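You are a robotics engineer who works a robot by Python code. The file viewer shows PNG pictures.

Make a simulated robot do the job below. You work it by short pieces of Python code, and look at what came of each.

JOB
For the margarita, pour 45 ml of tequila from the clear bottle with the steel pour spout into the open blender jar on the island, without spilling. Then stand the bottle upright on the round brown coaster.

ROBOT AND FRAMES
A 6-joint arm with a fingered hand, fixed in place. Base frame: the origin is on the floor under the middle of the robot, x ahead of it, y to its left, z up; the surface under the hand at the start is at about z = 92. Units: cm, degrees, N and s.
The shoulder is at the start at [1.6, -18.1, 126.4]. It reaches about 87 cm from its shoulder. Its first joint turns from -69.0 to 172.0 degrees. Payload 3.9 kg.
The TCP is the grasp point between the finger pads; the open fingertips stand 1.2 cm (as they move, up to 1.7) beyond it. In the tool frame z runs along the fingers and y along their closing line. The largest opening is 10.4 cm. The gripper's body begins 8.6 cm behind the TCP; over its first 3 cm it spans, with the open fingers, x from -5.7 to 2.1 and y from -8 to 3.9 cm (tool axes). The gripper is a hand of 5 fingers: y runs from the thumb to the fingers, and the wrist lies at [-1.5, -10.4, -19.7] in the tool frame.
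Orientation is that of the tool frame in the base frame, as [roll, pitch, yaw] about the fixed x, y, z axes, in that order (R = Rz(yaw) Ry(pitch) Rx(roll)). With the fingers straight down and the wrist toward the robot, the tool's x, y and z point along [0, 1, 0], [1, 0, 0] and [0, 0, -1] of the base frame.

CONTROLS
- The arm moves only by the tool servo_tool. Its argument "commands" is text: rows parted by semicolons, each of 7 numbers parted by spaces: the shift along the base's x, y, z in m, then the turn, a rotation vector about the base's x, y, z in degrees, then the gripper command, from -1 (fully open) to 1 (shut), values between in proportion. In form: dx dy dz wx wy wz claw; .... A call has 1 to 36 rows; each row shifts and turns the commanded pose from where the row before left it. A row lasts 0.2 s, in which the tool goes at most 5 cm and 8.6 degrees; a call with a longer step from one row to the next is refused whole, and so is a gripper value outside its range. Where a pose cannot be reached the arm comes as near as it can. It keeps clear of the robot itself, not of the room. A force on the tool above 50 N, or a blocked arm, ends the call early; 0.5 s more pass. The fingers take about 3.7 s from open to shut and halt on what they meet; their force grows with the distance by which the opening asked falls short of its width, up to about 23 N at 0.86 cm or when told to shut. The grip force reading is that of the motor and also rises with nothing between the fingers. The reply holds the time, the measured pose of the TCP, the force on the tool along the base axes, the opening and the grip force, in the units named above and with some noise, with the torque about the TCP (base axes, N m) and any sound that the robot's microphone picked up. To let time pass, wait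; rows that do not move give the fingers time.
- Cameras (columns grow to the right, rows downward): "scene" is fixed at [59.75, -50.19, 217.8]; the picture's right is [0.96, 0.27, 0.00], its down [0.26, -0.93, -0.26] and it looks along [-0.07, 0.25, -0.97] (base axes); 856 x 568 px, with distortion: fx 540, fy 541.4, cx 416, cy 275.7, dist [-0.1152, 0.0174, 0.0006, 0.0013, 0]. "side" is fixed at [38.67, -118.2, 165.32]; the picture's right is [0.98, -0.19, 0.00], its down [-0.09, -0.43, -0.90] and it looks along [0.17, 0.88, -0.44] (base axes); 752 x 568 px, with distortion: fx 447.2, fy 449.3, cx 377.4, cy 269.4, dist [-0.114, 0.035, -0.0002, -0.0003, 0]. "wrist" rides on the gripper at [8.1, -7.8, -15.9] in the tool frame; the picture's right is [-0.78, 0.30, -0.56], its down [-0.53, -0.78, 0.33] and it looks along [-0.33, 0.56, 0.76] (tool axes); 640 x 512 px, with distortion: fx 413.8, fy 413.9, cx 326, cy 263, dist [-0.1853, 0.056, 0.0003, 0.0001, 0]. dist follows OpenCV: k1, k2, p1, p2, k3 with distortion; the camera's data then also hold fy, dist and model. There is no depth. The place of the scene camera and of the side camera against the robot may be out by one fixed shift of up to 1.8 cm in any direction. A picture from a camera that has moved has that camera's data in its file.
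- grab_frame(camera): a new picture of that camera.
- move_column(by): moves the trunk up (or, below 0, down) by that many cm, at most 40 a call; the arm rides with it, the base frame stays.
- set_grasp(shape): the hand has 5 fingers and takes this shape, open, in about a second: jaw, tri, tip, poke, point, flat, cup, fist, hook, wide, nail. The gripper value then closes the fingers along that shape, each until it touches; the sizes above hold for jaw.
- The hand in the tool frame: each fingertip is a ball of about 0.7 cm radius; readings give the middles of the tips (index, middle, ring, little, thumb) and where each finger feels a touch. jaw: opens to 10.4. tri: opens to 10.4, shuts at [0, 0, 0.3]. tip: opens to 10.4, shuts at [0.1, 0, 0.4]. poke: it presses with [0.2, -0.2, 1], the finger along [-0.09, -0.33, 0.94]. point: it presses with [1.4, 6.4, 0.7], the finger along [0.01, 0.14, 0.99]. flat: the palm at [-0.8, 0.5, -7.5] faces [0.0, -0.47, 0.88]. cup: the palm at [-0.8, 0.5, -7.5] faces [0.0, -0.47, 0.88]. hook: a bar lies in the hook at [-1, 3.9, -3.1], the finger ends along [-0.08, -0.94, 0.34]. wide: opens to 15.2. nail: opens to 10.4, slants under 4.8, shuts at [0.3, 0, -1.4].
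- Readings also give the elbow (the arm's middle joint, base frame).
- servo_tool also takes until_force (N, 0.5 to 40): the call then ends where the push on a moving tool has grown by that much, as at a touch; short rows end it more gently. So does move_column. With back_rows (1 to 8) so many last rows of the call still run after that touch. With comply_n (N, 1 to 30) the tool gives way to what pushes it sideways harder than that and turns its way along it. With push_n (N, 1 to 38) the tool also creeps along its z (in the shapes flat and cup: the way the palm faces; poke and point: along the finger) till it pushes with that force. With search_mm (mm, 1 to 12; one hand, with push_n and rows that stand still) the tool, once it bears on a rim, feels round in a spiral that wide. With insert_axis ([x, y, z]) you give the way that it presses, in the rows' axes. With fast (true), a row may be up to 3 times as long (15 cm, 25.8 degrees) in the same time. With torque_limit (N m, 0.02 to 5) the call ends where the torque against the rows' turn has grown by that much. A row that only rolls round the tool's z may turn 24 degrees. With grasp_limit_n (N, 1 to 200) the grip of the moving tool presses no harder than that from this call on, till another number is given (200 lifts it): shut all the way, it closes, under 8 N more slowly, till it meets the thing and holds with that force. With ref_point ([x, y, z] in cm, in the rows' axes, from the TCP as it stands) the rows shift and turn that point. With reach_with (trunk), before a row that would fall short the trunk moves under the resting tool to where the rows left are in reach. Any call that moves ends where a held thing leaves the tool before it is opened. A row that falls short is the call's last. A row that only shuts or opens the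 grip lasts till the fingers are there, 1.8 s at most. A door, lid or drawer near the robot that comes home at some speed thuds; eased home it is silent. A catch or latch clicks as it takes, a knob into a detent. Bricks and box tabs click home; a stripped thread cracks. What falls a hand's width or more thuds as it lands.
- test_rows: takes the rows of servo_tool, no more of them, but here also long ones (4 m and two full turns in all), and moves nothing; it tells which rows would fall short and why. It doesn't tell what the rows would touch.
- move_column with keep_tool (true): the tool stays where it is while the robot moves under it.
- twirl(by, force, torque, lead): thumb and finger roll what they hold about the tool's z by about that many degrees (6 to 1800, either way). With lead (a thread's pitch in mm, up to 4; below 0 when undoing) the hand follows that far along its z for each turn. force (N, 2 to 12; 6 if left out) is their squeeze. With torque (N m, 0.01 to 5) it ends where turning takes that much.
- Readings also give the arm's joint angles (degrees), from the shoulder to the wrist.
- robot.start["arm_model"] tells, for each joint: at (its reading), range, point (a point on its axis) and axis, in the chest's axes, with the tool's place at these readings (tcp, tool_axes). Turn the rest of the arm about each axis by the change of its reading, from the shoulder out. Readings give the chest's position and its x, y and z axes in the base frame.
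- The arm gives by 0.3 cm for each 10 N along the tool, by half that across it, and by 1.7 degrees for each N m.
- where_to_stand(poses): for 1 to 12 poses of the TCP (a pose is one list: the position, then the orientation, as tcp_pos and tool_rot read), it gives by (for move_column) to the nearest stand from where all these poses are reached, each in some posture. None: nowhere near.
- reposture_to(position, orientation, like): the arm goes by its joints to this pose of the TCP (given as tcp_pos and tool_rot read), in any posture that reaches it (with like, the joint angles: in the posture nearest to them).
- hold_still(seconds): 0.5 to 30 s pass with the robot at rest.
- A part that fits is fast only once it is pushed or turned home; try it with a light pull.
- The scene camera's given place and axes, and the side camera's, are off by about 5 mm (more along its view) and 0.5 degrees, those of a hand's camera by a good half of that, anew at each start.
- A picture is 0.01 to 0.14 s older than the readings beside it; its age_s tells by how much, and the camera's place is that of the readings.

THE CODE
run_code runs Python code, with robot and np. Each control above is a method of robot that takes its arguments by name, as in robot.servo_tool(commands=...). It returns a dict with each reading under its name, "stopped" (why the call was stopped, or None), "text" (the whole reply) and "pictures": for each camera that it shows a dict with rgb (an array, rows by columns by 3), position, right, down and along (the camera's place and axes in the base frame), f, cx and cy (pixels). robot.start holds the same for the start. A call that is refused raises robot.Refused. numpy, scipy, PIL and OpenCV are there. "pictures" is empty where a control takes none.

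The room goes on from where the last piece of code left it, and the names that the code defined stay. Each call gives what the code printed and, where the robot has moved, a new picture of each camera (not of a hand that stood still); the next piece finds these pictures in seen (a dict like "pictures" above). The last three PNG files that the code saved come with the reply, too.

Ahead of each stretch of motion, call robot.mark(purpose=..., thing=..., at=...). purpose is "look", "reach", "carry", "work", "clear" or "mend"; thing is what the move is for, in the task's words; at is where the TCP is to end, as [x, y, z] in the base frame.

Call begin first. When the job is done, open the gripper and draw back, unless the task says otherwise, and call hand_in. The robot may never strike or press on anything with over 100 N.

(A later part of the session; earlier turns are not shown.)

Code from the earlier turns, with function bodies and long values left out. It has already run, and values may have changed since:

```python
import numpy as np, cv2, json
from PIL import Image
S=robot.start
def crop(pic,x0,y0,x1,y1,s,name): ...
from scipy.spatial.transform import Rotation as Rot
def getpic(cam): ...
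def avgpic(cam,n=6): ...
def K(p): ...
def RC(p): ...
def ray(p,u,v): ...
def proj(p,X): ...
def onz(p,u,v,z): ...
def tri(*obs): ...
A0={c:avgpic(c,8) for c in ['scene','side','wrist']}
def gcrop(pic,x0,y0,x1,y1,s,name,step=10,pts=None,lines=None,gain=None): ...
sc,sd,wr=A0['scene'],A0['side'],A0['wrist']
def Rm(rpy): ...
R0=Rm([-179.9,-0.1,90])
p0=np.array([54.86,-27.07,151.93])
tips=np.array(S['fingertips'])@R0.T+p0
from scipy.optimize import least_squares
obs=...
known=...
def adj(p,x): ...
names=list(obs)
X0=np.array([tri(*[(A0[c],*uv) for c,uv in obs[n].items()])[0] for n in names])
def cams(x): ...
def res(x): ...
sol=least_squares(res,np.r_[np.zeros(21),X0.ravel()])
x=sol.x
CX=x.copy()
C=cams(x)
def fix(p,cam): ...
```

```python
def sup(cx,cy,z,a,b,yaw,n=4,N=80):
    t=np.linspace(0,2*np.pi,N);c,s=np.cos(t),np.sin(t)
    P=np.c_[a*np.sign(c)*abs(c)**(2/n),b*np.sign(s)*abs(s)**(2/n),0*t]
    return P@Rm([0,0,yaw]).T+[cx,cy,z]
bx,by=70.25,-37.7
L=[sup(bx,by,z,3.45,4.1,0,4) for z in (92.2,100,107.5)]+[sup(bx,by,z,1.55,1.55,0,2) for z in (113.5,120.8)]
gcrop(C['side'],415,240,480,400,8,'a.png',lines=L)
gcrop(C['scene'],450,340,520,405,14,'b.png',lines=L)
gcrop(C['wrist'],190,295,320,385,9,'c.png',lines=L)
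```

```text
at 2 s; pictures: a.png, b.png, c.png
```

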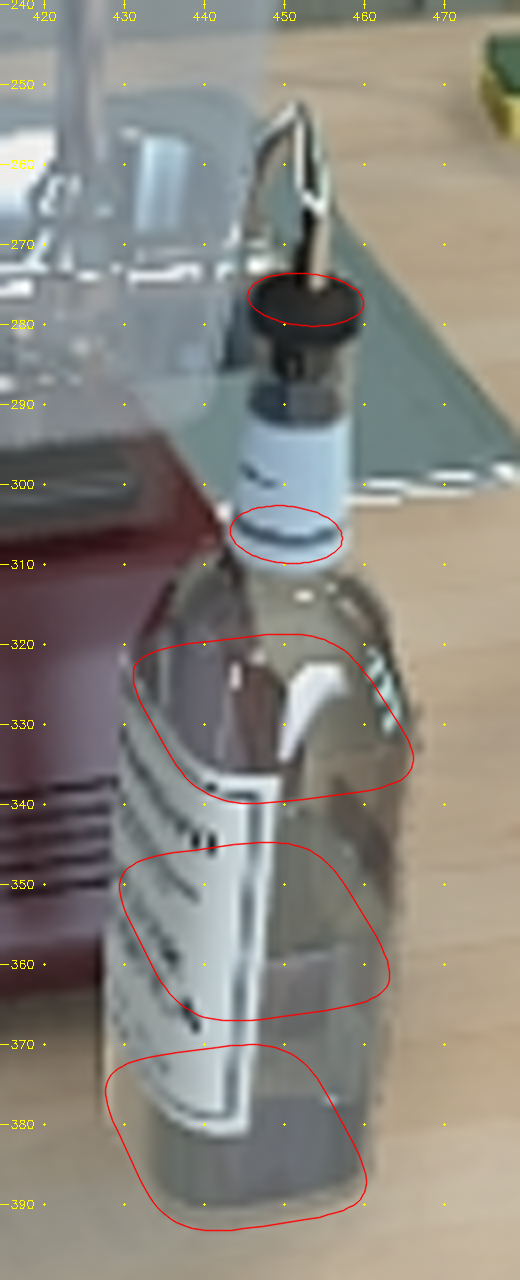

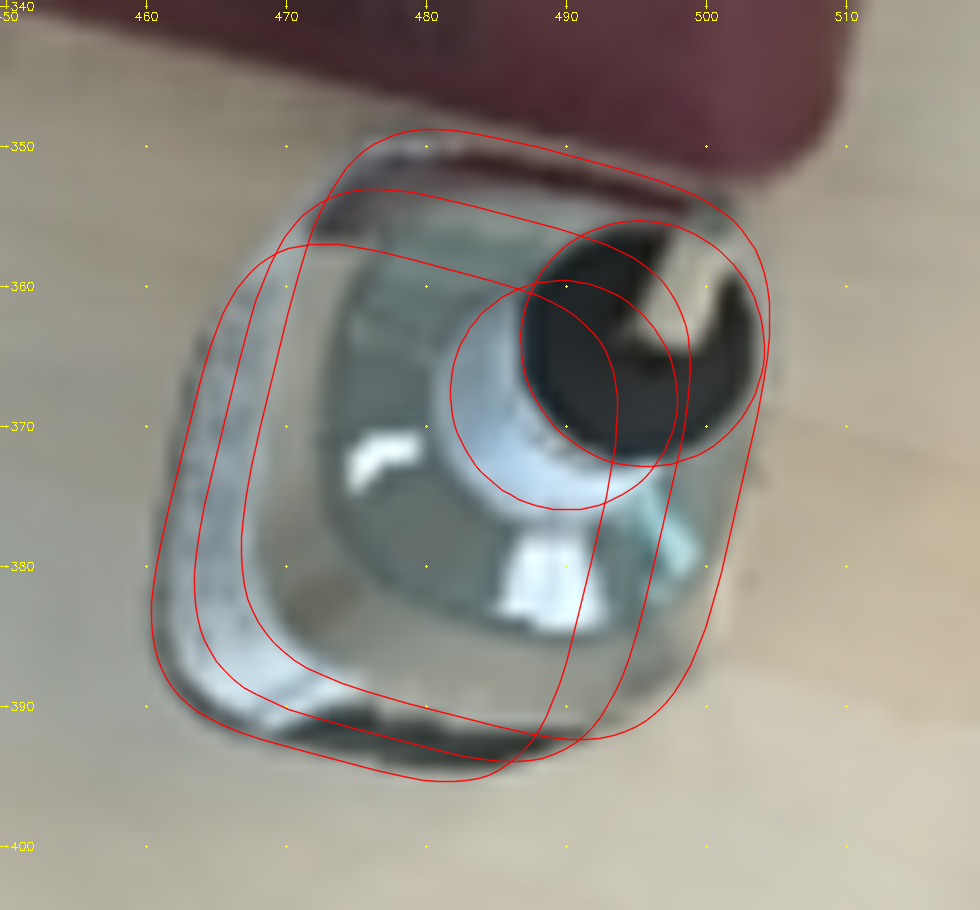

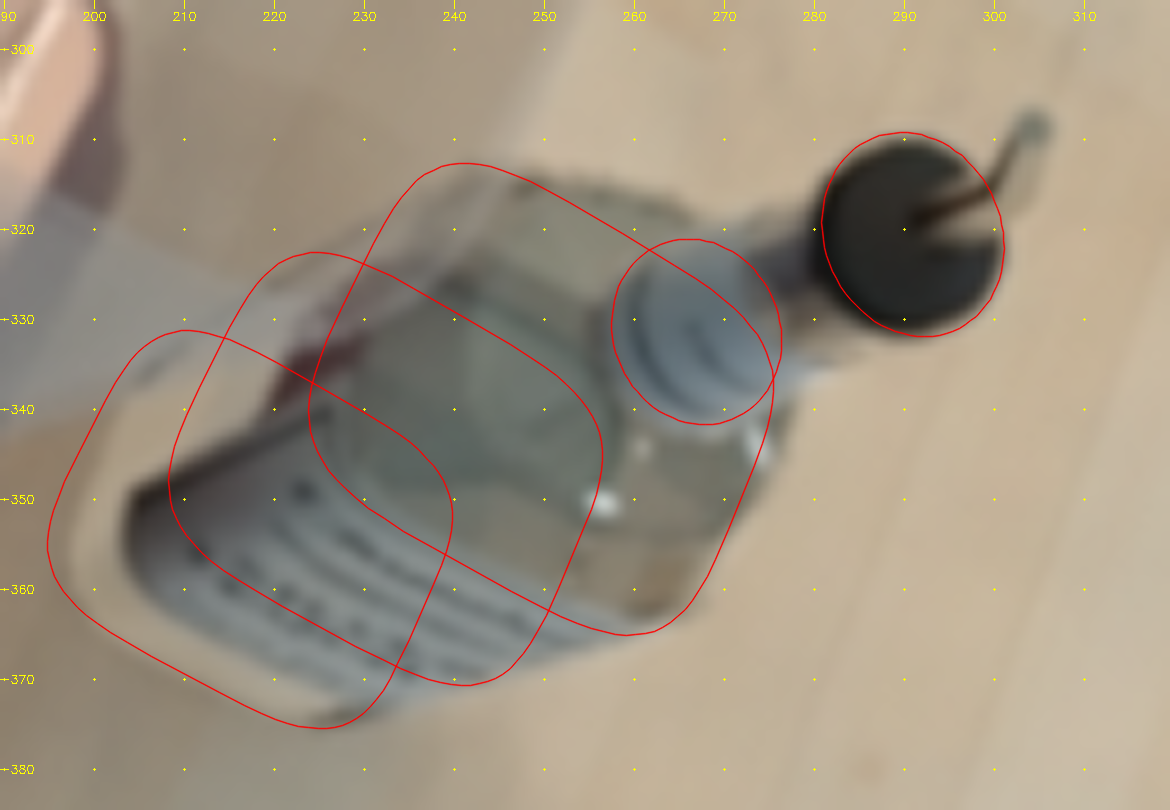

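```python
jx,jy=67.1,-22.5
rimobs=[('side',[(388,207),(392,204.7),(405,203.5),(430,201.7),(437,203.5),(446,210),(453,216),(448,219),(430,220.5),(405,221.7),(398,219.5),(392,212)]),
('scene',[(484,221.7),(500,225),(520,230),(540,236),(546.5,247),(544,270),(539,295),(528,305),(510,303),(490,298.5),(472,294),(465.5,285)]),
('wrist',[(183,179),(172,183),(155,205),(137,235),(200,185),(262,224),(274,240),(268,265),(252,300),(243,315)])]
def rimres(v):
    Lr=sup(v[0],v[1],v[2],v[3],v[3],v[4],v[5],400);r=[]
    for c,ps in rimobs:
        q=proj(C[c],Lr)
        for p in ps:
            d=q[1:]-q[:-1];t=np.clip(((p-q[:-1])*d).sum(1)/((d*d).sum(1)+1e-12),0,1)
            r.append(np.linalg.norm(q[:-1]+t[:,None]*d-p,axis=1).min())
    return r
s=least_squares(rimres,[jx,jy,129,6.5,0,6],loss='soft_l1');print(s.x.round(2),np.round(s.fun,1))
v=s.x
L=[sup(v[0],v[1],v[2],v[3],v[3],v[4],v[5])]+[sup(bx,by,z,3.5,3.9,5,3.2) for z in (92.4,107.5)]
gcrop(C['side'],350,190,490,400,6,'a.png',lines=L,gain=1.4)
gcrop(C['scene'],410,210,560,400,6,'b.png',lines=L,gain=1.4)
gcrop(C['wrist'],50,160,330,420,4,'c.png',lines=L,gain=1.8,step=20)
for uv in [(426,332),(509,352)]: print(onz(C['scene'],*uv,94))
for uv in [(62,357),(155,405)]: print(onz(C['wrist'],*uv,94))
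for uv in [(371,456),(416.5,456),(394,433),(394,479.5)]: print(onz(C['scene'],*uv,92.4))
```

```text
[ 66.99 -22.38 130.65   6.46   2.38   5.95] [0.9 0.1 0.1 0.  0.7 0.6 0.2 0.4 0.2 0.1 0.7 0.2 1.4 0.3 0.4 0.7 0.4 0.2
 0.2 0.8 0.2 0.4 0.2 2.  0.  0.3 0.4 1.  0.1 0.5 1.1 1.4 0.4 1.4]
[ 56.42380689 -31.18184852  94.        ]
[ 75.90218005 -30.75673069  94.        ]
[ 56.26444992 -14.3415029   94.        ]
[ 56.40894924 -31.2270824   94.        ]
[ 51.6582006  -60.95426473  92.4       ]
[ 61.40541382 -58.31119635  92.4       ]
[ 55.26705751 -54.80207751  92.4       ]
[ 57.91563129 -64.46670096  92.4       ]
at 2 s; pictures: a.png, b.png, c.png
```

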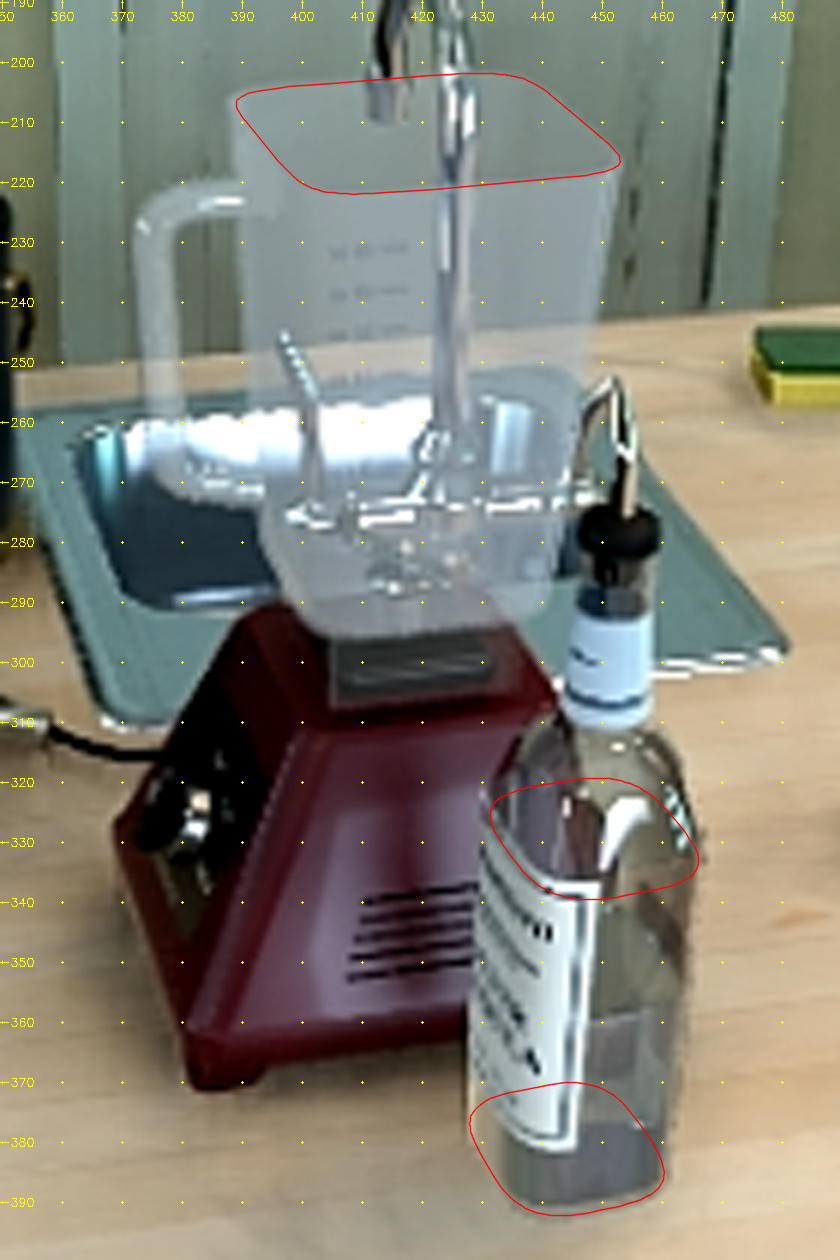

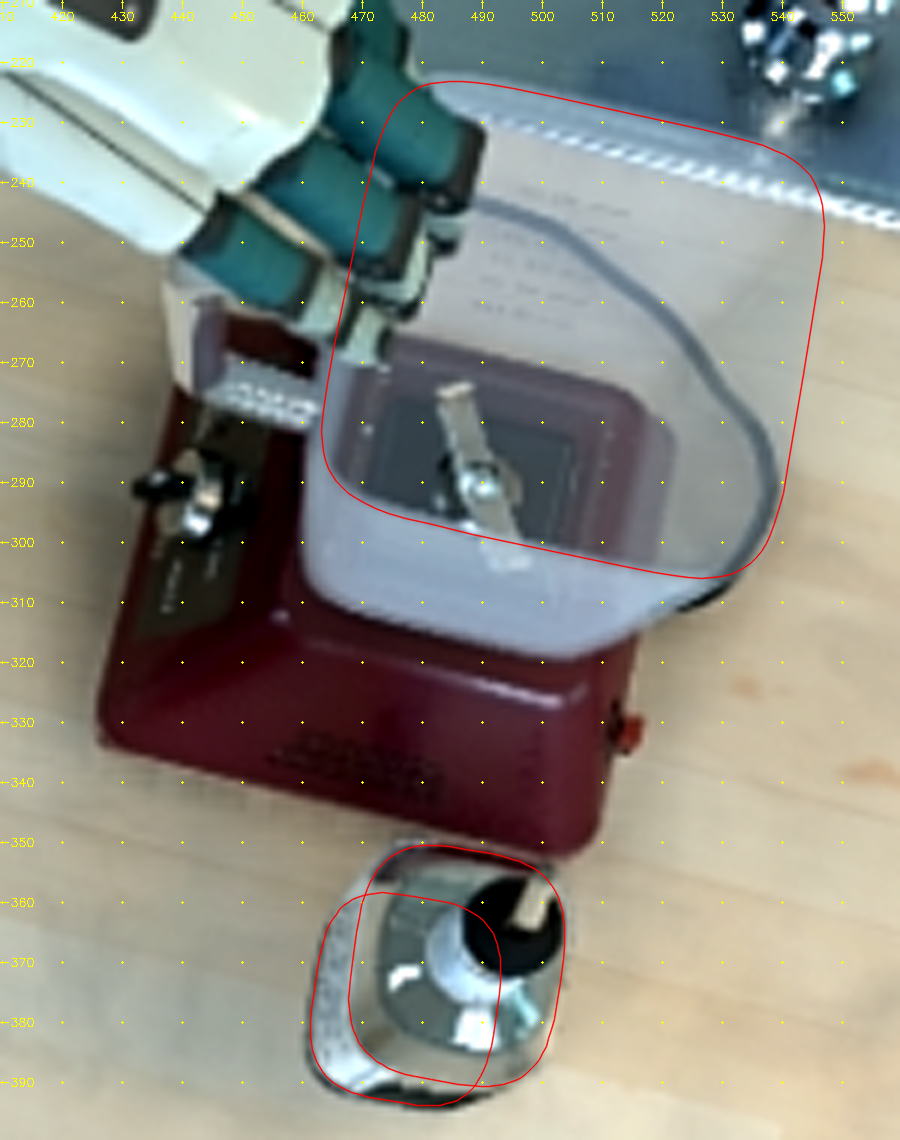

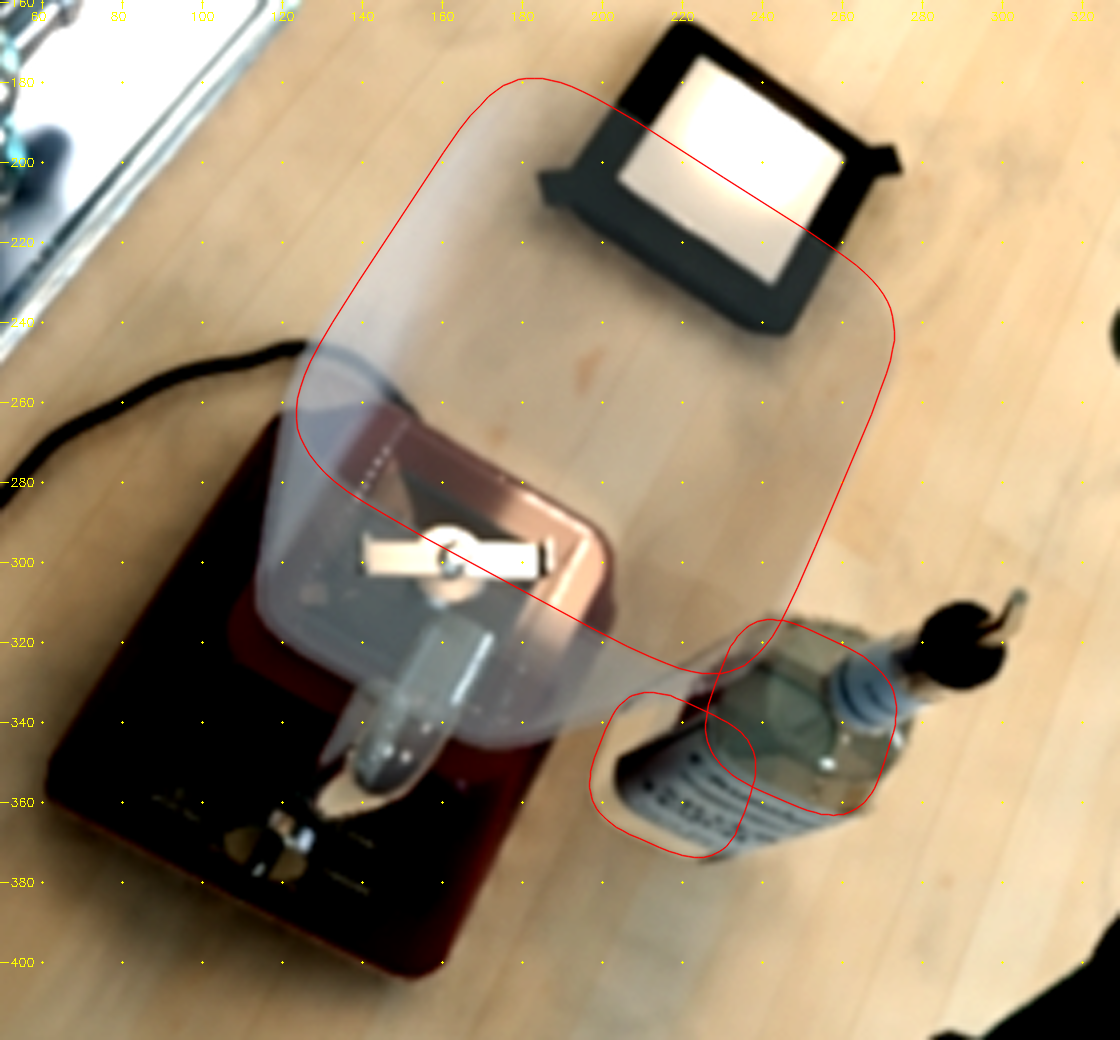

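```python
JAR=np.array([67.0,-22.4,130.7]);COA=np.array([56.56,-59.66,92.4])
# rectified hand profile in tool y,z on plane x=0
ys=np.arange(-18,9,1/30);zs=np.arange(-25,3,1/30)
Y,Z=np.meshgrid(ys,zs)
Pw=np.c_[0*Y.ravel()+0.3,Y.ravel(),Z.ravel()]@R0.T+p0
uv=proj(C['side'],Pw).reshape(*Y.shape,2).astype(np.float32)
im=cv2.remap(C['side']['rgb'],uv[...,0],uv[...,1],cv2.INTER_CUBIC).copy()
for y in range(-18,9,2):
    cv2.putText(im,str(y),(int((y+18)*30)-6,12),0,0.4,(255,255,0),1)
    for z in range(-24,3,2): cv2.circle(im,(int((y+18)*30),int((z+25)*30)),1,(255,255,0),-1)
for z in range(-24,3,2): cv2.putText(im,str(z),(0,int((z+25)*30)+4),0,0.4,(255,255,0),1)
Image.fromarray(im).save('a.png')
r=robot.grab_frame(camera='side');print(r['text'])
AM=S['arm_model'];q0=np.array(AM['at']);AX=np.array(AM['axis']);PT=np.array(AM['point']);RG=np.array(AM['range'])
chp=np.array(S['chest position']);chR=np.array(S['chest axes']).T
def fk(q,dz=0,allp=False):
    R=np.eye(3);t=np.zeros(3);pts=[]
    for i in range(7):
        pts.append(R@PT[i]+t)
        if i==2: continue
        Ri=Rot.from_rotvec(AX[i]/np.linalg.norm(AX[i])*(q[i]-q0[i]),degrees=True).as_matrix()
        t=t+R@(PT[i]-Ri@PT[i]);R=R@Ri
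    p=chR@(R@np.array(AM['tcp'])+t)+chp+[0,0,dz];Rt=chR@R@np.array(AM['tool_axes']).T
    if allp: return p,Rt,np.array(pts)@chR.T+chp+[0,0,dz]
    return p,Rt
idx=[0,1,3,4,5,6]
def ik(p,R,qs,dz=0):
    def f(v):
        q=np.zeros(7);q[idx]=v;pp,RR=fk(q,dz)
        return np.r_[pp-p,Rot.from_matrix(RR@R.T).as_rotvec()*30]
    s=least_squares(f,np.array(qs,float)[idx],method='lm');q=np.zeros(7);q[idx]=s.x
    return q,np.linalg.norm(s.fun)
print(fk(q0))
def Rg(psi):
    z=np.array([np.cos(np.radians(psi)),np.sin(np.radians(psi)),0]);x=np.array([0,0,1.]);return np.c_[x,np.cross(z,x),z]
rng=np.random.default_rng(0)
def allik(p,R,dz=0,n=25):
    out=[]
    for i in range(n):
        q,e=ik(p,R,rng.uniform(RG[:,0],RG[:,1]+1e-6),dz);q=(q+180)%360-180
        if e<0.05 and np.all(q>=RG[:,0]-1e-3) and np.all(q<=RG[:,1]+1e-3) and not any(abs(q-o).max()<2 for o in out): out.append(q.round(1))
    return out
for psi in (10,20,35):
    print(psi,allik(np.array([bx,by,104])+Rg(psi)[:,2]*.7,Rg(psi)))
```

```text
taken
(array([ 54.607808, -26.597036, 152.151057]), array([[ 3.19360000e-04,  9.99997890e-01,  9.99700000e-05],
       [ 1.00000763e+00, -2.56380000e-04, -9.98240000e-04],
       [-1.00877000e-03,  9.92800000e-05, -1.00000548e+00]]))
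10 [array([ 28.9,  22.8,   0. ,  79.3, 147.2,  28.5, -39.6])]
20 [array([  29.3,   20.4,    0. ,   58.6,  -87.7,   -6.8, -164.3])]
35 [array([ 29.8,  21.1,   0. ,  72.9,  37.7, -13.1,  71.7]), array([ 31.6,  22. ,   0. ,  54. , -52.8,  11.4, 161.4])]
at 2 s; pictures: a.png
```

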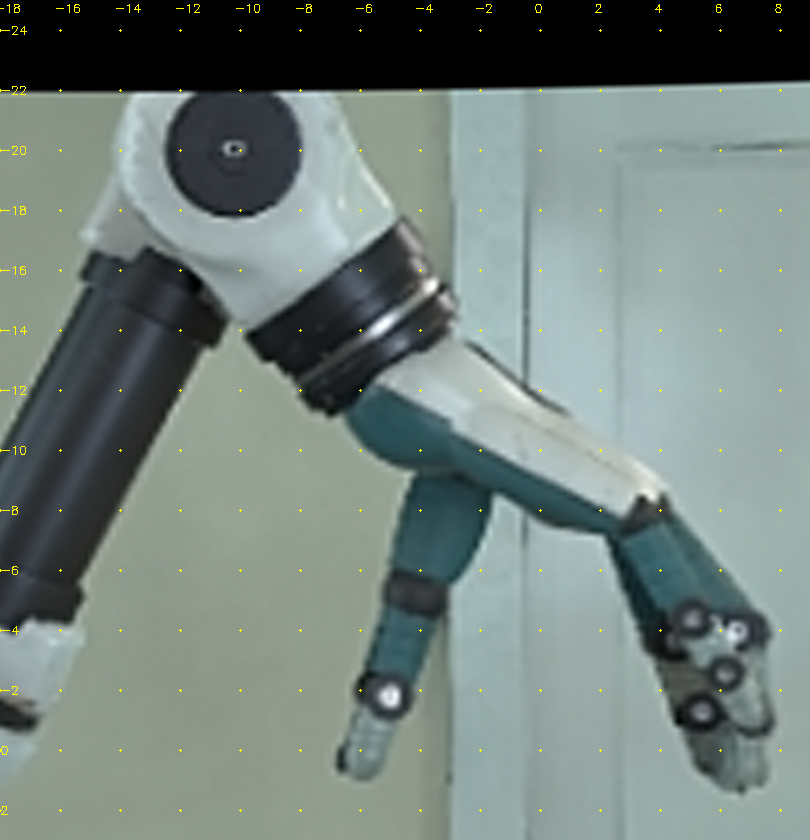

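```python
def rod(a,th):
    Kx=np.array([[0,-a[2],a[1]],[a[2],0,-a[0]],[-a[1],a[0],0]]);return np.eye(3)+np.sin(th)*Kx+(1-np.cos(th))*Kx@Kx
AXn=np.array([a/np.linalg.norm(a) if np.linalg.norm(a)>0 else a for a in AX])
TA=Rot.from_matrix(np.array(AM['tool_axes']).T).as_matrix();chRn=Rot.from_matrix(chR).as_matrix()
def fkJ(q,dz=0):
    R=chRn.copy();t=chp+[0,0,dz];ps=[];as_=[]
    for i in idx:
        ps.append(R@PT[i]+t);as_.append(R@AXn[i]);Ri=rod(AXn[i],np.radians(q[i]-q0[i]))
        t=t+R@(PT[i]-Ri@PT[i]);R=R@Ri
    p=R@np.array(AM['tcp'])+t;ps=np.array(ps);as_=np.array(as_)
    return p,R@TA,np.r_[np.cross(as_,p-ps).T,as_.T*25],ps
def ik2(p,R,qs,dz=0,it=40):
    q=np.array(qs,float)
    for k in range(it):
        pp,RR,J,_=fkJ(q,dz);e=np.r_[p-pp,Rot.from_matrix(R@RR.T).as_rotvec()*25]
        if np.linalg.norm(e)<1e-3:break
        d=J.T@np.linalg.solve(J@J.T+0.05*np.eye(6),e);d*=min(1,0.3/abs(d).max());q[idx]+=np.degrees(d)
    return q,np.linalg.norm(e),np.linalg.svd(J)[1][-1]*np.sign(np.linalg.det(J))
def allik(p,R,dz=0,n=60):
    out=[]
    for i in range(n):
        q,e,s=ik2(p,R,rng.uniform(RG[:,0],RG[:,1]+1e-6),dz,60);q=(q+180)%360-180
        if e<0.01 and np.all(q>=RG[:,0]-1e-3) and np.all(q<=RG[:,1]+1e-3) and not any(abs(q-o[0]).max()<2 for o in out): out.append((q.round(0),round(s,1)))
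    return out
np.set_printoptions(suppress=True,linewidth=160)
print('start',ik2(p0,R0,q0))
for dz in (9,0,-10,-20):
  for psi in (10,20,30):
    print(dz,psi,[(list(map(int,q[idx])),float(s)) for q,s in allik(np.array([bx,by,104])+Rg(psi)[:,2]*.7,Rg(psi),dz)])
```

```text
start (array([ 124.2608704 ,    4.08097784,    0.        ,   28.34017076,    0.39971331, -114.40678499,   -3.85252295]), np.float64(5.4893279685177935e-05), np.float64(-3.050520366230937))
9 10 [([29, 17, 67, 119, 21, -14], 3.6), ([32, 17, 42, -122, -21, -131], -3.6)]
9 20 [([29, 22, 64, 131, 8, -22], 2.1), ([31, 23, 47, -154, -11, -95], -2.7)]
9 30 [([30, 19, 62, 65, -2, 41], -0.8), ([32, 15, 47, -3, 11, 106], 2.6)]
0 10 [([29, 23, 79, 147, 28, -40], 6.3)]
0 20 [([29, 20, 59, -88, -7, -164], -1.1)]
0 30 [([30, 18, 70, 10, -9, 96], -2.5), ([30, 20, 58, -48, 4, 155], 1.5)]
-10 10 [([35, 12, 75, -44, -30, 140], -4.8), ([34, 27, 87, 163, 39, -54], 8.7)]
-10 20 [([34, 16, 79, -20, -25, 121], -4.9)]
-10 30 [([33, 20, 82, 10, -25, 98], -6.0), ([34, 34, 71, -135, 17, -105], 2.2), ([-64, 145, 72, -33, -51, -83], 8.1)]
-20 10 [([43, 11, 83, -29, -42, 121], -7.5)]
-20 20 [([-49, 145, 85, -14, -48, -102], 8.7), ([42, 16, 86, -9, -40, 109], -8.4)]
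-20 30 [([43, 38, 77, -143, 31, -93], 4.9), ([42, 22, 88, 12, -39, 97], -8.7), ([-49, 142, 77, -35, -40, -86], 6.6)]
at 2 s; pictures: none, as the robot has not moved
```

```python
from scipy.spatial.transform import Slerp
from scipy.spatial import cKDTree
HS=[(0,-6,0.2,.8),(0,-5,-2,.9),(0,-4,-5.3,1.1),(0,-3.2,-8,1.5)]+[(x,6.2,0.3,1) for x in (.6,-1.1,-2.8,-4.3)]+[(x,5.8,-4,1.6) for x in (.8,-1.1,-2.8,-4.3)]+[(x,3.4,-8,1.3) for x in (1.2,-1.1,-2.8,-4.6)]+[(-1.5,-1.5,-11,3.5),(-1.5,-6,-14.5,3.8),(-1.5,-10.4,-19.7,5),(8.1,-7.8,-15.9,3.5)]
HS=np.array(HS)
def frustum(c0,c1,h0,h1,z0,z1,n=8):
    return np.vstack([sup(*(np.array(c0)*(1-t)+np.array(c1)*t),z0+(z1-z0)*t,*(np.array(h0)*(1-t)+np.array(h1)*t),2,n,600) for t in np.linspace(0,1,30)])
def dens(L,step=0.4):
    out=[]
    for a,b in zip(L[:-1],L[1:]):
        n=max(1,int(np.linalg.norm(b-a)/step));out+=[a+(b-a)*k/n for k in range(n)]
    return np.array(out)
blend=np.vstack([dens(frustum((66.3,-22.5),(67,-22.5),(10.2,8.6),(6.3,6.1),93,107.5)),dens(frustum((67,-22.4),(67,-22.4),(5,5),(6.5,6.5),108,130.7,6)),
  np.array([[x,y,z] for x in np.arange(55,61,.5) for y in (-24,-21) for z in np.arange(113,129,.5)])])
BT=cKDTree(blend)
def handclear(p,R):
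    c=HS[:,:3]@R.T+p;d=BT.query(c)[0]-HS[:,3];return round(d.min(),1),int(d.argmin())
def bez(Ps,s):
    Ps=[np.array(p,float) for p in Ps]
    while len(Ps)>1: Ps=[a*(1-s)+b*s for a,b in zip(Ps[:-1],Ps[1:])]
    return Ps[0]
def slerp(Ra,Rb,s): return Rot.from_rotvec(Rot.from_matrix(Rb@Ra.T).as_rotvec()*s).as_matrix()@Ra
def ease(N): t=np.arange(1,N+1)/N;return t*t*(3-2*t)
def torows(p,R,poses,claw):
    rows=[]
    for k,(pp,RR) in enumerate(poses):
        d=(pp-p)/100;w=Rot.from_matrix(RR@R.T).as_rotvec(degrees=True);c=claw[k] if hasattr(claw,'__len__') else claw
        rows.append('%.5f %.5f %.5f %.3f %.3f %.3f %.3f'%(*d,*w,c));p,R=pp,RR
    return '; '.join(rows)
def check(poses,q,dz=0,every=2):
    for k,(p,R) in enumerate(poses):
        q,e,s=ik2(p,R,q,dz)
        if k%every==0 or k==len(poses)-1: print(k,p.round(1),q[idx].round(0),round(e,2),round(s,1),'clr',handclear(p,R),'elbow',fkJ(q,dz)[3][2].round(0))
    return q
print('table edge',onz(C['scene'],365,250,92),onz(C['scene'],270,565,92))
pA=np.array([59,-41.3,118.5]);RA=Rg(15)
path1=[(bez([p0,[55,-38,147],[57,-42,132],pA],s),slerp(R0,RA,s)) for s in ease(22)]
qA=check(path1,q0)
print(robot.test_rows(commands=torows(p0,R0,path1,-1))['text'])
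pG=np.array([bx,by,104])+RA[:,2]*.7
qG=check([(bez([pA-[0,0,12],pG],s),RA) for s in ease(6)],qA,-12)
# pour poses
tipoff=np.array([69.99,-36.68,126.0])-pG
for yaw in (0,-10):
  q=qG
  for z in range(5,30,5): q=ik2(pG+[-z/8,-z/3,z],RA,q,-12)[0]
  ps=[]
  for th in range(10,131,10):
    Rb=Rm([0,0,yaw])@Rot.from_rotvec(np.array([-np.cos(np.radians(10)),-np.sin(np.radians(10)),0])*th,degrees=True).as_matrix()
    ps.append((np.array([67,-25,135+max(0,80-th)*.2])-Rb@tipoff,Rb@RA))
  check(ps,q,-12)
```

```text
table edge [ 37.03718468 -15.39793817  92.        ] [ 36.65509385 -89.35577663  92.        ]
0 [ 54.9 -27.3 151.8] [ 123.    4.   30.    1. -115.   -3.] 0.0 -3.4 clr (np.float64(19.9), 5) elbow [ 28. -21. 146.]
2 [ 54.9 -28.7 151.1] [ 118.    7.   41.    3. -118.   -0.] 0.0 -5.2 clr (np.float64(19.4), 5) elbow [ 30. -22. 144.]
4 [ 55.  -31.  149.5] [ 110.   11.   56.    9. -120.    7.] 0.0 -7.2 clr (np.float64(18.5), 5) elbow [ 31. -24. 140.]
6 [ 55.3 -33.8 146.8] [  99.   18.   73.   18. -120.   19.] 0.0 -8.6 clr (np.float64(17.3), 4) elbow [ 32. -28. 134.]
8 [ 55.7 -36.4 143.1] [  85.   27.   89.   29. -114.   35.] 0.0 -8.6 clr (np.float64(15.3), 0) elbow [ 31. -33. 126.]
10 [ 56.2 -38.5 138.4] [ 67.  38. 103.  39. -98.  56.] 0.0 -7.5 clr (np.float64(12.3), 0) elbow [ 26. -39. 118.]
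12 [ 56.9 -40.1 133.3] [ 45.  50. 113.  39. -76.  79.] 0.0 -5.9 clr (np.float64(10.2), 0) elbow [ 18. -43. 113.]
14 [ 57.6 -41.  128.3] [ 28.  53. 116.  24. -59. 101.] 0.0 -5.3 clr (np.float64(9.5), 0) elbow [ 13. -44. 110.]
16 [ 58.2 -41.3 123.9] [ 20.  45. 115.   6. -51. 116.] 0.0 -6.7 clr (np.float64(8.9), 0) elbow [ 12. -42. 105.]
18 [ 58.7 -41.4 120.6] [ 17.  37. 111.  -7. -46. 126.] 0.0 -8.1 clr (np.float64(8.5), 0) elbow [ 12. -38. 102.]
20 [ 59.  -41.3 118.7] [ 16.  33. 108. -15. -43. 133.] 0.0 -8.1 clr (np.float64(8.2), 0) elbow [ 11. -36. 100.]
21 [ 59.  -41.3 118.5] [ 16.  32. 108. -17. -43. 134.] 0.0 -8.0 clr (np.float64(8.1), 0) elbow [ 11. -36. 100.]
would fall short: row 2, 3, 4, 5, 6, 7, 8, 9, 10, 11, 12, 13, 14, 15, 16, 17, 18, 19, 20, 21 (row 2: joint 5 at its end (1 is at the shoulder); short by 0.5 cm and 2.0 degrees; another posture of the arm reaches the last pose; with reach_with the robot looks for a place from which the rows are in reach)
fingertips at the last pose, as now bent (base frame): [[60.6, -46.6, 119.2], [60.7, -46.7, 117.5], [60.3, -46.8, 115.8], [58.5, -47.1, 114.3], [57.5, -35.3, 118.6]]
0 [ 59.9 -41.  106.3] [ 18.  30. 106. -17. -42. 132.] 0.0 -8.1 clr (np.float64(6.0), 0) elbow [ 12. -35.  88.]
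2 [ 65.  -39.4 105.2] [ 26.  21.  95. -21. -38. 125.] 0.0 -7.3 clr (np.float64(3.6), 0) elbow [ 17. -30.  88.]
4 [ 70.  -37.8 104.2] [ 34.  14.  82. -27. -31. 126.] 0.0 -5.7 clr (np.float64(2.0), 0) elbow [ 21. -26.  89.]
5 [ 70.9 -37.5 104. ] [ 35.  14.  79. -29. -30. 127.] 0.0 -5.4 clr (np.float64(1.7), 0) elbow [ 22. -26.  89.]
0 [ 68.6 -29.6 127.5] [ 58.   2.  92. -24. -56.  95.] 0.0 -9.9 clr (np.float64(0.1), 3) elbow [ 31. -19.  99.]
2 [ 69.8 -36.5 126.4] [ 55.  15.  86. -14. -37.  82.] 0.0 -7.7 clr (np.float64(2.3), 0) elbow [ 29. -27.  98.]
4 [ 70.8 -42.1 127.6] [ 57.  24.  78.   6. -21.  55.] 0.0 -5.1 clr (np.float64(7.5), 19) elbow [ 28. -32. 100.]
6 [ 71.4 -45.6 130.4] [ 63.  32.  73.  53. -19.  -1.] 0.0 -3.6 clr (np.float64(9.8), 19) elbow [ 28. -36. 104.]
8 [ 71.6 -46.5 136. ] [ 78.  36.  59.  86. -32. -50.] 0.0 -3.9 clr (np.float64(11.5), 19) elbow [ 28. -37. 111.]
10 [ 71.3 -44.9 143.5] [103.  33.  31.  89. -49. -83.] 0.0 -1.5 clr (np.float64(12.8), 19) elbow [ 28. -36. 123.]
12 [ 70.6 -40.8 149.9] [111.  28.  31.  79. -60. -92.] 3.06 1.4 clr (np.float64(14.2), 19) elbow [ 28. -34. 127.]
0 [ 67.8 -29.8 127.5] [ 58.  -2.  89. -41. -57. 102.] 0.0 -9.3 clr (np.float64(-1.2), 17) elbow [ 31. -17.  99.]
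2 [ 67.8 -36.9 126.4] [ 53.  12.  89. -32. -42.  91.] 0.0 -7.4 clr (np.float64(1.8), 19) elbow [ 29. -25.  97.]
4 [ 67.8 -42.5 127.6] [ 52.  23.  84. -21. -26.  75.] 0.0 -5.1 clr (np.float64(5.5), 19) elbow [ 27. -31.  98.]
6 [ 67.8 -46.  130.4] [ 56.  30.  81.   9. -17.  36.] 0.0 -4.4 clr (np.float64(9.3), 19) elbow [ 27. -35. 100.]
8 [ 67.8 -47.  136. ] [ 66.  36.  78.  50. -24. -17.] 0.0 -4.7 clr (np.float64(11.2), 19) elbow [ 27. -37. 106.]
10 [ 67.8 -45.3 143.5] [ 83.  34.  68.  66. -40. -51.] 0.0 -5.8 clr (np.float64(12.4), 19) elbow [ 29. -37. 113.]
12 [ 67.8 -41.2 149.9] [100.  28.  54.  64. -54. -75.] 0.0 -5.6 clr (np.float64(13.9), 19) elbow [ 30. -34. 122.]
at 2 s; pictures: scene, wrist, side
```

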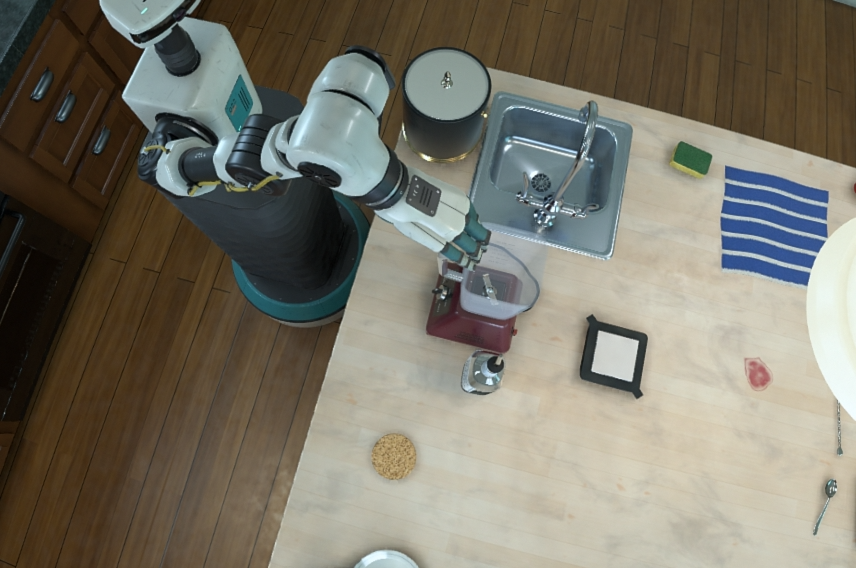

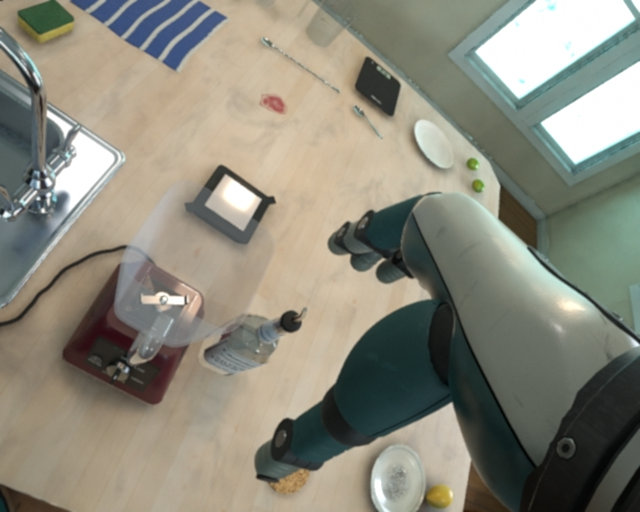

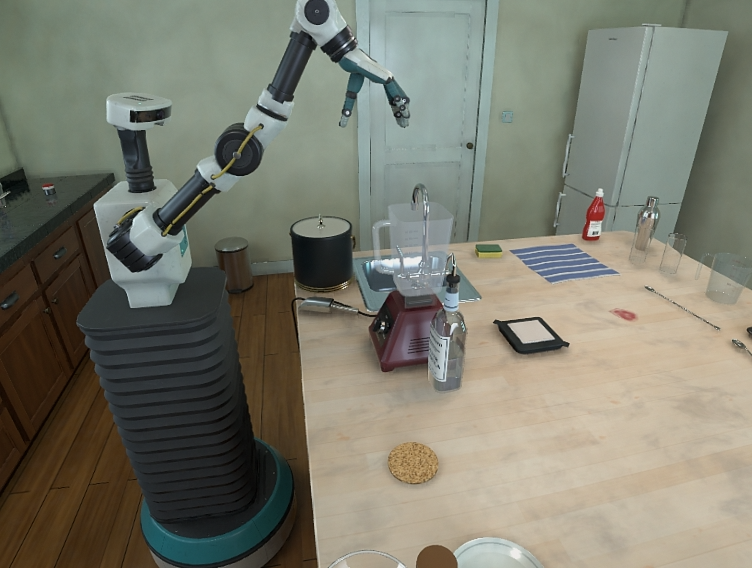

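```python
def armclear(q,dz=0):
    p,R,J,ps=fkJ(q,dz);ax=J[3:].T/25
    s=(ps[4]-ps[3])@ax[3];end=ps[3]+ax[3]*s
    sp=[(ps[2],5.5)]+[(ps[3]+ax[3]*s*t,3.4) for t in np.linspace(-.3,1,12)]+[(end*(1-t)+ps[4]*t,4.5) for t in (-.2,0.5,1.2)]
    def d(c):
        dx=37-c[0];dzz=c[2]-92
        return np.hypot(max(dx,0),max(dzz,0)) if (dx>0 or dzz>0) else max(dx,dzz)
    return float(round(min(d(c)-r for c,r in sp),1)),float(round(min(BT.query(c)[0]-r for c,r in sp),1))
def Rgp(psi,pit): return Rg(psi)@rod([0,1,0],np.radians(-pit))
print(Rgp(15,10)[:,2])
for dz in (0,-4,-8,-12):
  for pit in (0,8,15):
    for psi in (10,18):
        R=Rgp(psi,pit);p=np.array([bx,by,104.3])+R[:,2]*.8
        q=qA.copy()
        for s in np.linspace(0,1,12): q,e,sv=ik2(pA*(1-s)+p*s,slerp(RA,R,s),q,dz*s)
        qc=q.copy()
        for s in np.linspace(0,1,12): qc,ec,svc=ik2(p+s*np.array([COA[0]-bx,COA[1]-by,.4]),R,qc,dz)
        print(dz,pit,psi,q[idx].round(0),round(e,2),round(sv,1),armclear(q,dz),float(handclear(p,R)[0]),'| coaster',qc[idx].round(0),round(svc,1),armclear(qc,dz)[0])
```

```text
[ 0.95125124  0.254887   -0.17364818]
0 0 10 [ 30.  14.  60. -79. -20. 181.] 0.0 -3.0 (-1.1, 2.8) 1.7 | coaster [  8.  53.  63. -96. -11. 239.] -1.9 3.8
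0 0 18 [ 30.  18.  59. -80. -10. 187.] 0.0 -1.4 (-1.1, 4.9) 1.8 | coaster [   9.   60.   64. -151.   -6.  301.] -1.7 6.1
0 8 10 [ 31.  12.  66. -51. -26. 146.] 0.0 -3.9 (2.5, 2.6) 1.7 | coaster [  8.  49.  71. -40. -13. 175.] -1.7 2.2
0 8 18 [ 30.  14.  69. -32. -20. 129.] 0.0 -3.4 (3.8, 3.6) 1.8 | coaster [  8.  49.  69. -22.  -3. 157.] 0.8 2.3
0 15 10 [ 33.  10.  70. -37. -34. 127.] 0.0 -5.7 (4.9, 2.9) 1.7 | coaster [  8.  49.  79. -11. -23. 142.] -4.5 5.3
0 15 18 [ 32.  13.  73. -20. -30. 113.] 0.0 -5.9 (5.6, 4.2) 1.7 | coaster [  7.  52.  78.   6. -15. 127.] -3.3 6.4
-4 0 10 [ 32.  13.  66. -61. -23. 161.] 0.0 -3.4 (-0.7, 1.5) 1.7 | coaster [  7.  53.  69. -68. -12. 212.] -1.6 1.1
-4 0 18 [ 31.  15.  68. -45. -16. 147.] 0.0 -2.2 (0.1, 2.4) 1.8 | coaster [   8.   65.   67. -137.   -4.  291.] -1.3 6.3
-4 8 10 [ 33.  11.  72. -41. -31. 134.] 0.0 -5.1 (1.8, 2.1) 1.7 | coaster [  7.  52.  79. -22. -19. 160.] -3.3 2.3
-4 8 18 [ 32.  14.  75. -23. -28. 119.] 0.0 -5.2 (2.5, 3.4) 1.8 | coaster [  7.  54.  77. -12.  -9. 151.] -1.6 2.8
-4 15 10 [ 35.  10.  75. -31. -40. 120.] 0.0 -7.0 (3.2, 2.7) 1.7 | coaster [  8.  53.  85.  -4. -28. 139.] -5.3 5.5
-4 15 18 [ 34.  14.  78. -16. -37. 108.] 0.0 -7.4 (3.9, 4.1) 1.7 | coaster [  6.  57.  83.  10. -19. 129.] -3.8 6.3
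-8 0 10 [ 34.  12.  72. -48. -27. 146.] 0.0 -4.3 (-1.5, 1.0) 1.7 | coaster [  7.  55.  77. -42. -16. 186.] -2.2 -0.5
-8 0 18 [ 33.  15.  75. -29. -23. 130.] 0.0 -4.0 (-0.9, 2.2) 1.8 | coaster [   7.   68.   69. -119.   -3.  276.] -1.0 6.6
-8 8 10 [ 35.  11.  77. -34. -37. 126.] 0.0 -6.4 (0.1, 1.9) 1.7 | coaster [  7.  56.  85. -12. -25. 154.] -4.3 2.5
-8 8 18 [ 34.  14.  80. -17. -34. 113.] 0.0 -6.8 (0.9, 3.4) 1.8 | coaster [  6.  59.  82.  -2. -14. 147.] -2.6 3.0
-8 15 10 [ 38.  11.  79. -27. -45. 114.] 0.0 -8.1 (1.4, 2.5) 1.7 | coaster [  8.  58.  89.   2. -33. 138.] -5.4 5.6
-8 15 18 [ 37.  14.  82. -13. -43. 104.] 0.0 -8.7 (2.2, 4.1) 1.7 | coaster [  6.  62.  87.  14. -23. 130.] -3.8 6.2
-12 0 10 [ 37.  12.  77. -39. -32. 135.] 0.0 -5.4 (-2.5, 0.7) 1.7 | coaster [  8.  58.  83. -26. -21. 173.] -3.2 -0.6
-12 0 18 [ 36.  15.  80. -21. -29. 121.] 0.0 -5.7 (-1.9, 2.3) 1.8 | coaster [  7.  64.  74. -52.  -5. 205.] -0.0 0.8
-12 8 10 [ 39.  11.  81. -29. -42. 119.] 0.0 -7.5 (-1.4, 1.8) 1.7 | coaster [  8.  60.  89.  -4. -29. 150.] -4.3 2.7
-12 8 18 [ 38.  15.  83. -14. -40. 109.] 0.0 -8.1 (-0.7, 3.5) 1.8 | coaster [  6.  65.  86.   4. -18. 146.] -2.7 3.0
-12 15 10 [ 41.  11.  82. -24. -50. 110.] 0.0 -9.1 (-0.4, 2.5) 1.7 | coaster [ 10.  62.  92.   8. -37. 136.] -4.8 5.7
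-12 15 18 [ 40.  15.  85. -10. -49. 101.] 0.0 -9.7 (0.3, 4.1) 1.7 | coaster [  7.  67.  90.  18. -26. 131.] -3.3 6.1
at 2 s; pictures: none, as the robot has not moved
```

```python
RGr=Rgp(12,15);pG=np.array([bx,by,104.3])+Rg(12)[:,2]*1.0
qG=ik2(pG,RGr,[33,10,0,70,-37,-34,127])[0]
tipoff=np.array([69.99,-36.68,126.0])-pG
Rz=lambda a:rod([0,0,1],np.radians(a));Ry=lambda a:rod([0,1,0],np.radians(a))
for h in (65,80,95,110):
  for spin in (-30,-15,0,15,30):
    q=qG.copy();out=[]
    Rb=Rz(h)@Ry(40)@Rz(spin-100);p1=np.array([67,-22.4,140])-Rz(h)[:,0]*8-Rb@tipoff
    for s in np.linspace(0,1,15): q,e,sv=ik2(pG*(1-s)+p1*s,slerp(RGr,Rb@RGr,s),q)
    for th in range(40,131,5):
        Rb=Rz(h)@Ry(th)@Rz(spin-100)
        q,e,sv=ik2(np.array([67,-22.4,134.5+max(0,80-th)*.15])-Rz(h)[:,0]*(2.5+max(0,80-th)*.15)-Rb@tipoff,Rb@RGr,q);out.append((sv,e,q.copy()))
    print(h,spin,'worst sv',round(max(o[0] for o in out),1),'err',round(max(o[1] for o in out),2),out[0][2][idx].round(0),out[8][2][idx].round(0),out[15][2][idx].round(0))
```

```text
65 -30 worst sv -3.0 err 0.0 [  42.   10.   67. -104.  -78.  139.] [  35.   27.   75. -122.  -57.  137.] [  43.   47.   83. -144.  -28.  149.]
65 -15 worst sv -0.5 err 2.2 [ 37.  11.  81. -90. -66. 124.] [  32.   28.   86. -102.  -45.  115.] [  42.   43.   89. -106.  -14.  105.]
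65 0 worst sv -3.9 err 0.0 [ 34.  13.  93. -70. -60. 105.] [ 32.  25.  95. -72. -40.  82.] [ 47.  26. 101. -28. -27.   7.]
65 15 worst sv -8.0 err 0.0 [ 34.  17. 102. -46. -62.  85.] [ 37.  22. 103. -43. -49.  47.] [ 55.  19. 103. -21. -49. -12.]
65 30 worst sv -10.1 err 0.0 [ 35.  24. 108. -21. -70.  72.] [ 45.  21. 106. -25. -66.  28.] [ 65.  13.  98. -25. -65. -20.]
80 -30 worst sv -7.0 err 0.0 [  44.   13.   62. -100.  -63.  148.] [  43.   30.   61. -132.  -51.  163.] [  55.   43.   66. -176.  -37.  190.]
80 -15 worst sv -0.0 err 0.11 [ 39.  16.  76. -82. -51. 130.] [  38.   33.   73. -114.  -33.  144.] [  51.   47.   81. -179.  -11.  194.]
80 0 worst sv 3.0 err 0.17 [ 37.  19.  86. -56. -45. 106.] [ 37.  32.  82. -76. -23. 103.] [ 52.  40.  77. -95.   5.  98.]
80 15 worst sv -6.4 err 0.0 [ 37.  24.  94. -26. -48.  81.] [ 41.  28.  93. -24. -34.  44.] [ 58.  26.  94.   5. -38. -18.]
80 30 worst sv -10.9 err 0.0 [ 40.  31.  97.   1. -56.  64.] [ 48.  29.  96.  -3. -53.  23.] [ 67.  21.  91.  -1. -57. -24.]
95 -30 worst sv 2.6 err 1.98 [  48.   16.   54. -101.  -48.  160.] [  55.   29.   41. -153.  -50.  193.] [  81.   35.   24. -200.  -65.  210.]
95 -15 worst sv -4.9 err 0.0 [ 44.  20.  65. -82. -34. 141.] [  48.   35.   58. -148.  -27.  188.] [  65.   39.   59. -211.  -32.  226.]
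95 0 worst sv 0.9 err 8.59 [ 43.  22.  74. -45. -27. 104.] [  47.   40.   68. -149.   -4.  191.] [  61.   35.   79. -281.  -19.  289.]
95 15 worst sv -5.5 err 0.0 [ 45.  26.  81.  -2. -34.  64.] [ 50.  29.  81.  12. -22.  16.] [ 65.  30.  81.  41. -33. -43.]
95 30 worst sv -8.6 err 0.0 [ 50.  32.  81.  26. -46.  42.] [ 57.  30.  81.  23. -44.   3.] [ 73.  25.  78.  24. -50. -37.]
110 -30 worst sv 2.5 err 12.35 [  55.   19.   41. -114.  -34.  181.] [  78.   26.    4. -178.  -65.  221.] [  92.   29.    4. -206.  -82.  224.]
110 -15 worst sv -0.1 err 6.46 [  52.   24.   49. -105.  -15.  173.] [  67.   32.   32. -188.  -38.  229.] [  93.   32.   11. -220.  -67.  226.]
110 0 worst sv 0.8 err 0.15 [ 53.  21.  60. -10. -12.  71.] [ 61.  33.  58. 118. -16. -79.] [  88.   33.   30.  119.  -47. -117.]
110 15 worst sv -3.9 err 0.0 [ 57.  26.  65.  36. -30.  28.] [ 64.  30.  62.  67. -26. -35.] [ 81.  30.  52.  81. -40. -81.]
110 30 worst sv -4.8 err 0.0 [ 68.  29.  53.  54. -46.   7.] [ 73.  29.  55.  54. -43. -31.] [ 86.  26.  53.  53. -47. -64.]
at 2 s; pictures: none, as the robot has not moved
```

```python
pA=pG-Rg(12)[:,2]*9+[0,0,1.5]
print(pA)
def check(poses,q,dz=0,every=2):
    for k,(p,R) in enumerate(poses):
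        q,e,s=ik2(p,R,q,dz)
        if k%every==0 or k==len(poses)-1: print(k,p.round(1),q[idx].round(0),round(e,2),round(s,1),'hand',*handclear(p,R),'arm',armclear(q,dz))
    return q
path1=[(bez([p0,[59,-36,141],[52,-44,116],pA],s),slerp(R0,RGr,1-(1-s)**1.4)) for s in ease(26)]
qA=check(path1,q0,every=1)
print(robot.test_rows(commands=torows(p0,R0,path1,-1))['text'])
```

```text
[ 62.42481919 -39.36329353 105.8       ]
0 [ 54.9 -27.2 151.8] [ 123.    4.   30.    1. -115.   -3.] 0.0 -3.4 hand 19.8 5 arm (49.6, 26.6)
1 [ 55.1 -27.5 151.4] [ 121.    5.   35.    1. -116.   -2.] 0.0 -4.2 hand 19.5 5 arm (48.3, 25.3)
2 [ 55.3 -28.1 150.7] [ 117.    6.   42.    2. -118.    0.] 0.0 -5.3 hand 18.9 5 arm (46.4, 23.6)
3 [ 55.5 -28.8 149.7] [ 113.    7.   49.    3. -119.    3.] 0.0 -6.4 hand 18.1 5 arm (44.1, 21.7)
4 [ 55.8 -29.6 148.4] [ 108.    9.   57.    5. -120.    7.] 0.0 -7.6 hand 17.1 5 arm (41.5, 19.6)
5 [ 56.  -30.6 146.8] [ 103.   11.   65.    8. -121.   12.] 0.0 -8.6 hand 15.9 5 arm (38.5, 17.7)
6 [ 56.2 -31.7 144.9] [  97.   13.   74.   11. -121.   18.] 0.0 -9.4 hand 14.7 4 arm (35.1, 16.2)
7 [ 56.3 -32.8 142.7] [  90.   16.   82.   14. -119.   25.] 0.0 -9.6 hand 13.3 4 arm (31.5, 15.7)
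8 [ 56.3 -34.  140.2] [  83.   20.   91.   19. -117.   32.] 0.0 -9.2 hand 12.1 4 arm (27.6, 16.5)
9 [ 56.3 -35.2 137.6] [  75.   25.   99.   23. -113.   41.] 0.0 -8.5 hand 10.7 0 arm (23.8, 17.9)
10 [ 56.3 -36.3 134.7] [  66.   30.  106.   26. -107.   51.] 0.0 -7.8 hand 9.5 0 arm (20.6, 19.3)
11 [ 56.3 -37.4 131.7] [ 56.  35. 111.  29. -99.  61.] 0.0 -7.0 hand 9.0 0 arm (18.7, 18.6)
12 [ 56.3 -38.3 128.6] [ 46.  41. 116.  29. -91.  72.] 0.0 -6.2 hand 9.3 0 arm (18.7, 17.1)
13 [ 56.3 -39.1 125.5] [ 36.  44. 118.  26. -82.  82.] 0.0 -5.7 hand 9.7 0 arm (20.1, 16.3)
14 [ 56.5 -39.8 122.5] [ 28.  46. 119.  21. -74.  91.] 0.0 -5.6 hand 9.9 0 arm (21.1, 16.3)
15 [ 56.8 -40.2 119.7] [ 22.  44. 119.  14. -68.  98.] 0.0 -6.0 hand 9.9 0 arm (20.4, 16.0)
16 [ 57.2 -40.6 117. ] [ 18.  41. 117.   8. -64. 103.] 0.0 -6.9 hand 9.7 0 arm (18.7, 15.4)
17 [ 57.7 -40.7 114.6] [ 16.  37. 114.   1. -60. 106.] 0.0 -8.0 hand 9.3 0 arm (16.6, 14.5)
18 [ 58.3 -40.7 112.5] [ 15.  32. 111.  -4. -56. 109.] 0.0 -9.3 hand 8.5 0 arm (14.5, 13.5)
19 [ 59.1 -40.6 110.7] [ 15.  28. 108.  -9. -53. 112.] 0.0 -10.2 hand 7.2 0 arm (12.6, 12.5)
20 [ 59.9 -40.4 109.1] [ 15.  25. 105. -13. -50. 115.] 0.0 -9.7 hand 6.1 0 arm (11.0, 11.8)
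21 [ 60.6 -40.1 107.9] [ 16.  23. 102. -17. -48. 117.] 0.0 -9.2 hand 5.2 0 arm (9.6, 11.3)
22 [ 61.3 -39.8 107. ] [ 17.  21.  99. -19. -46. 118.] 0.0 -8.7 hand 4.5 0 arm (8.5, 10.9)
23 [ 61.9 -39.6 106.3] [ 17.  19.  97. -21. -44. 119.] 0.0 -8.4 hand 4.0 0 arm (7.8, 10.7)
24 [ 62.3 -39.4 105.9] [ 18.  19.  96. -22. -44. 120.] 0.0 -8.2 hand 3.7 0 arm (7.4, 10.6)
25 [ 62.4 -39.4 105.8] [ 18.  18.  95. -23. -43. 120.] 0.0 -8.1 hand 3.6 0 arm (7.2, 10.5)
would fall short: row 2, 3, 4, 5, 6, 7, 8, 9, 10, 11, 12, 13, 14, 15, 16, 17, 18, 19, 20 (row 2: joint 5 at its end (1 is at the shoulder); short by 0.5 cm and 1.0 degrees; another posture of the arm reaches the last pose; with reach_with the robot looks for a place from which the rows are in reach)
fingertips at the last pose, as now bent (base frame): [[63.9, -44.7, 106.4], [63.5, -44.9, 104.8], [62.7, -45.1, 103.2], [60.5, -45.3, 102.3], [61.2, -33.3, 105.9]]
at 2 s; pictures: scene, wrist, side
```

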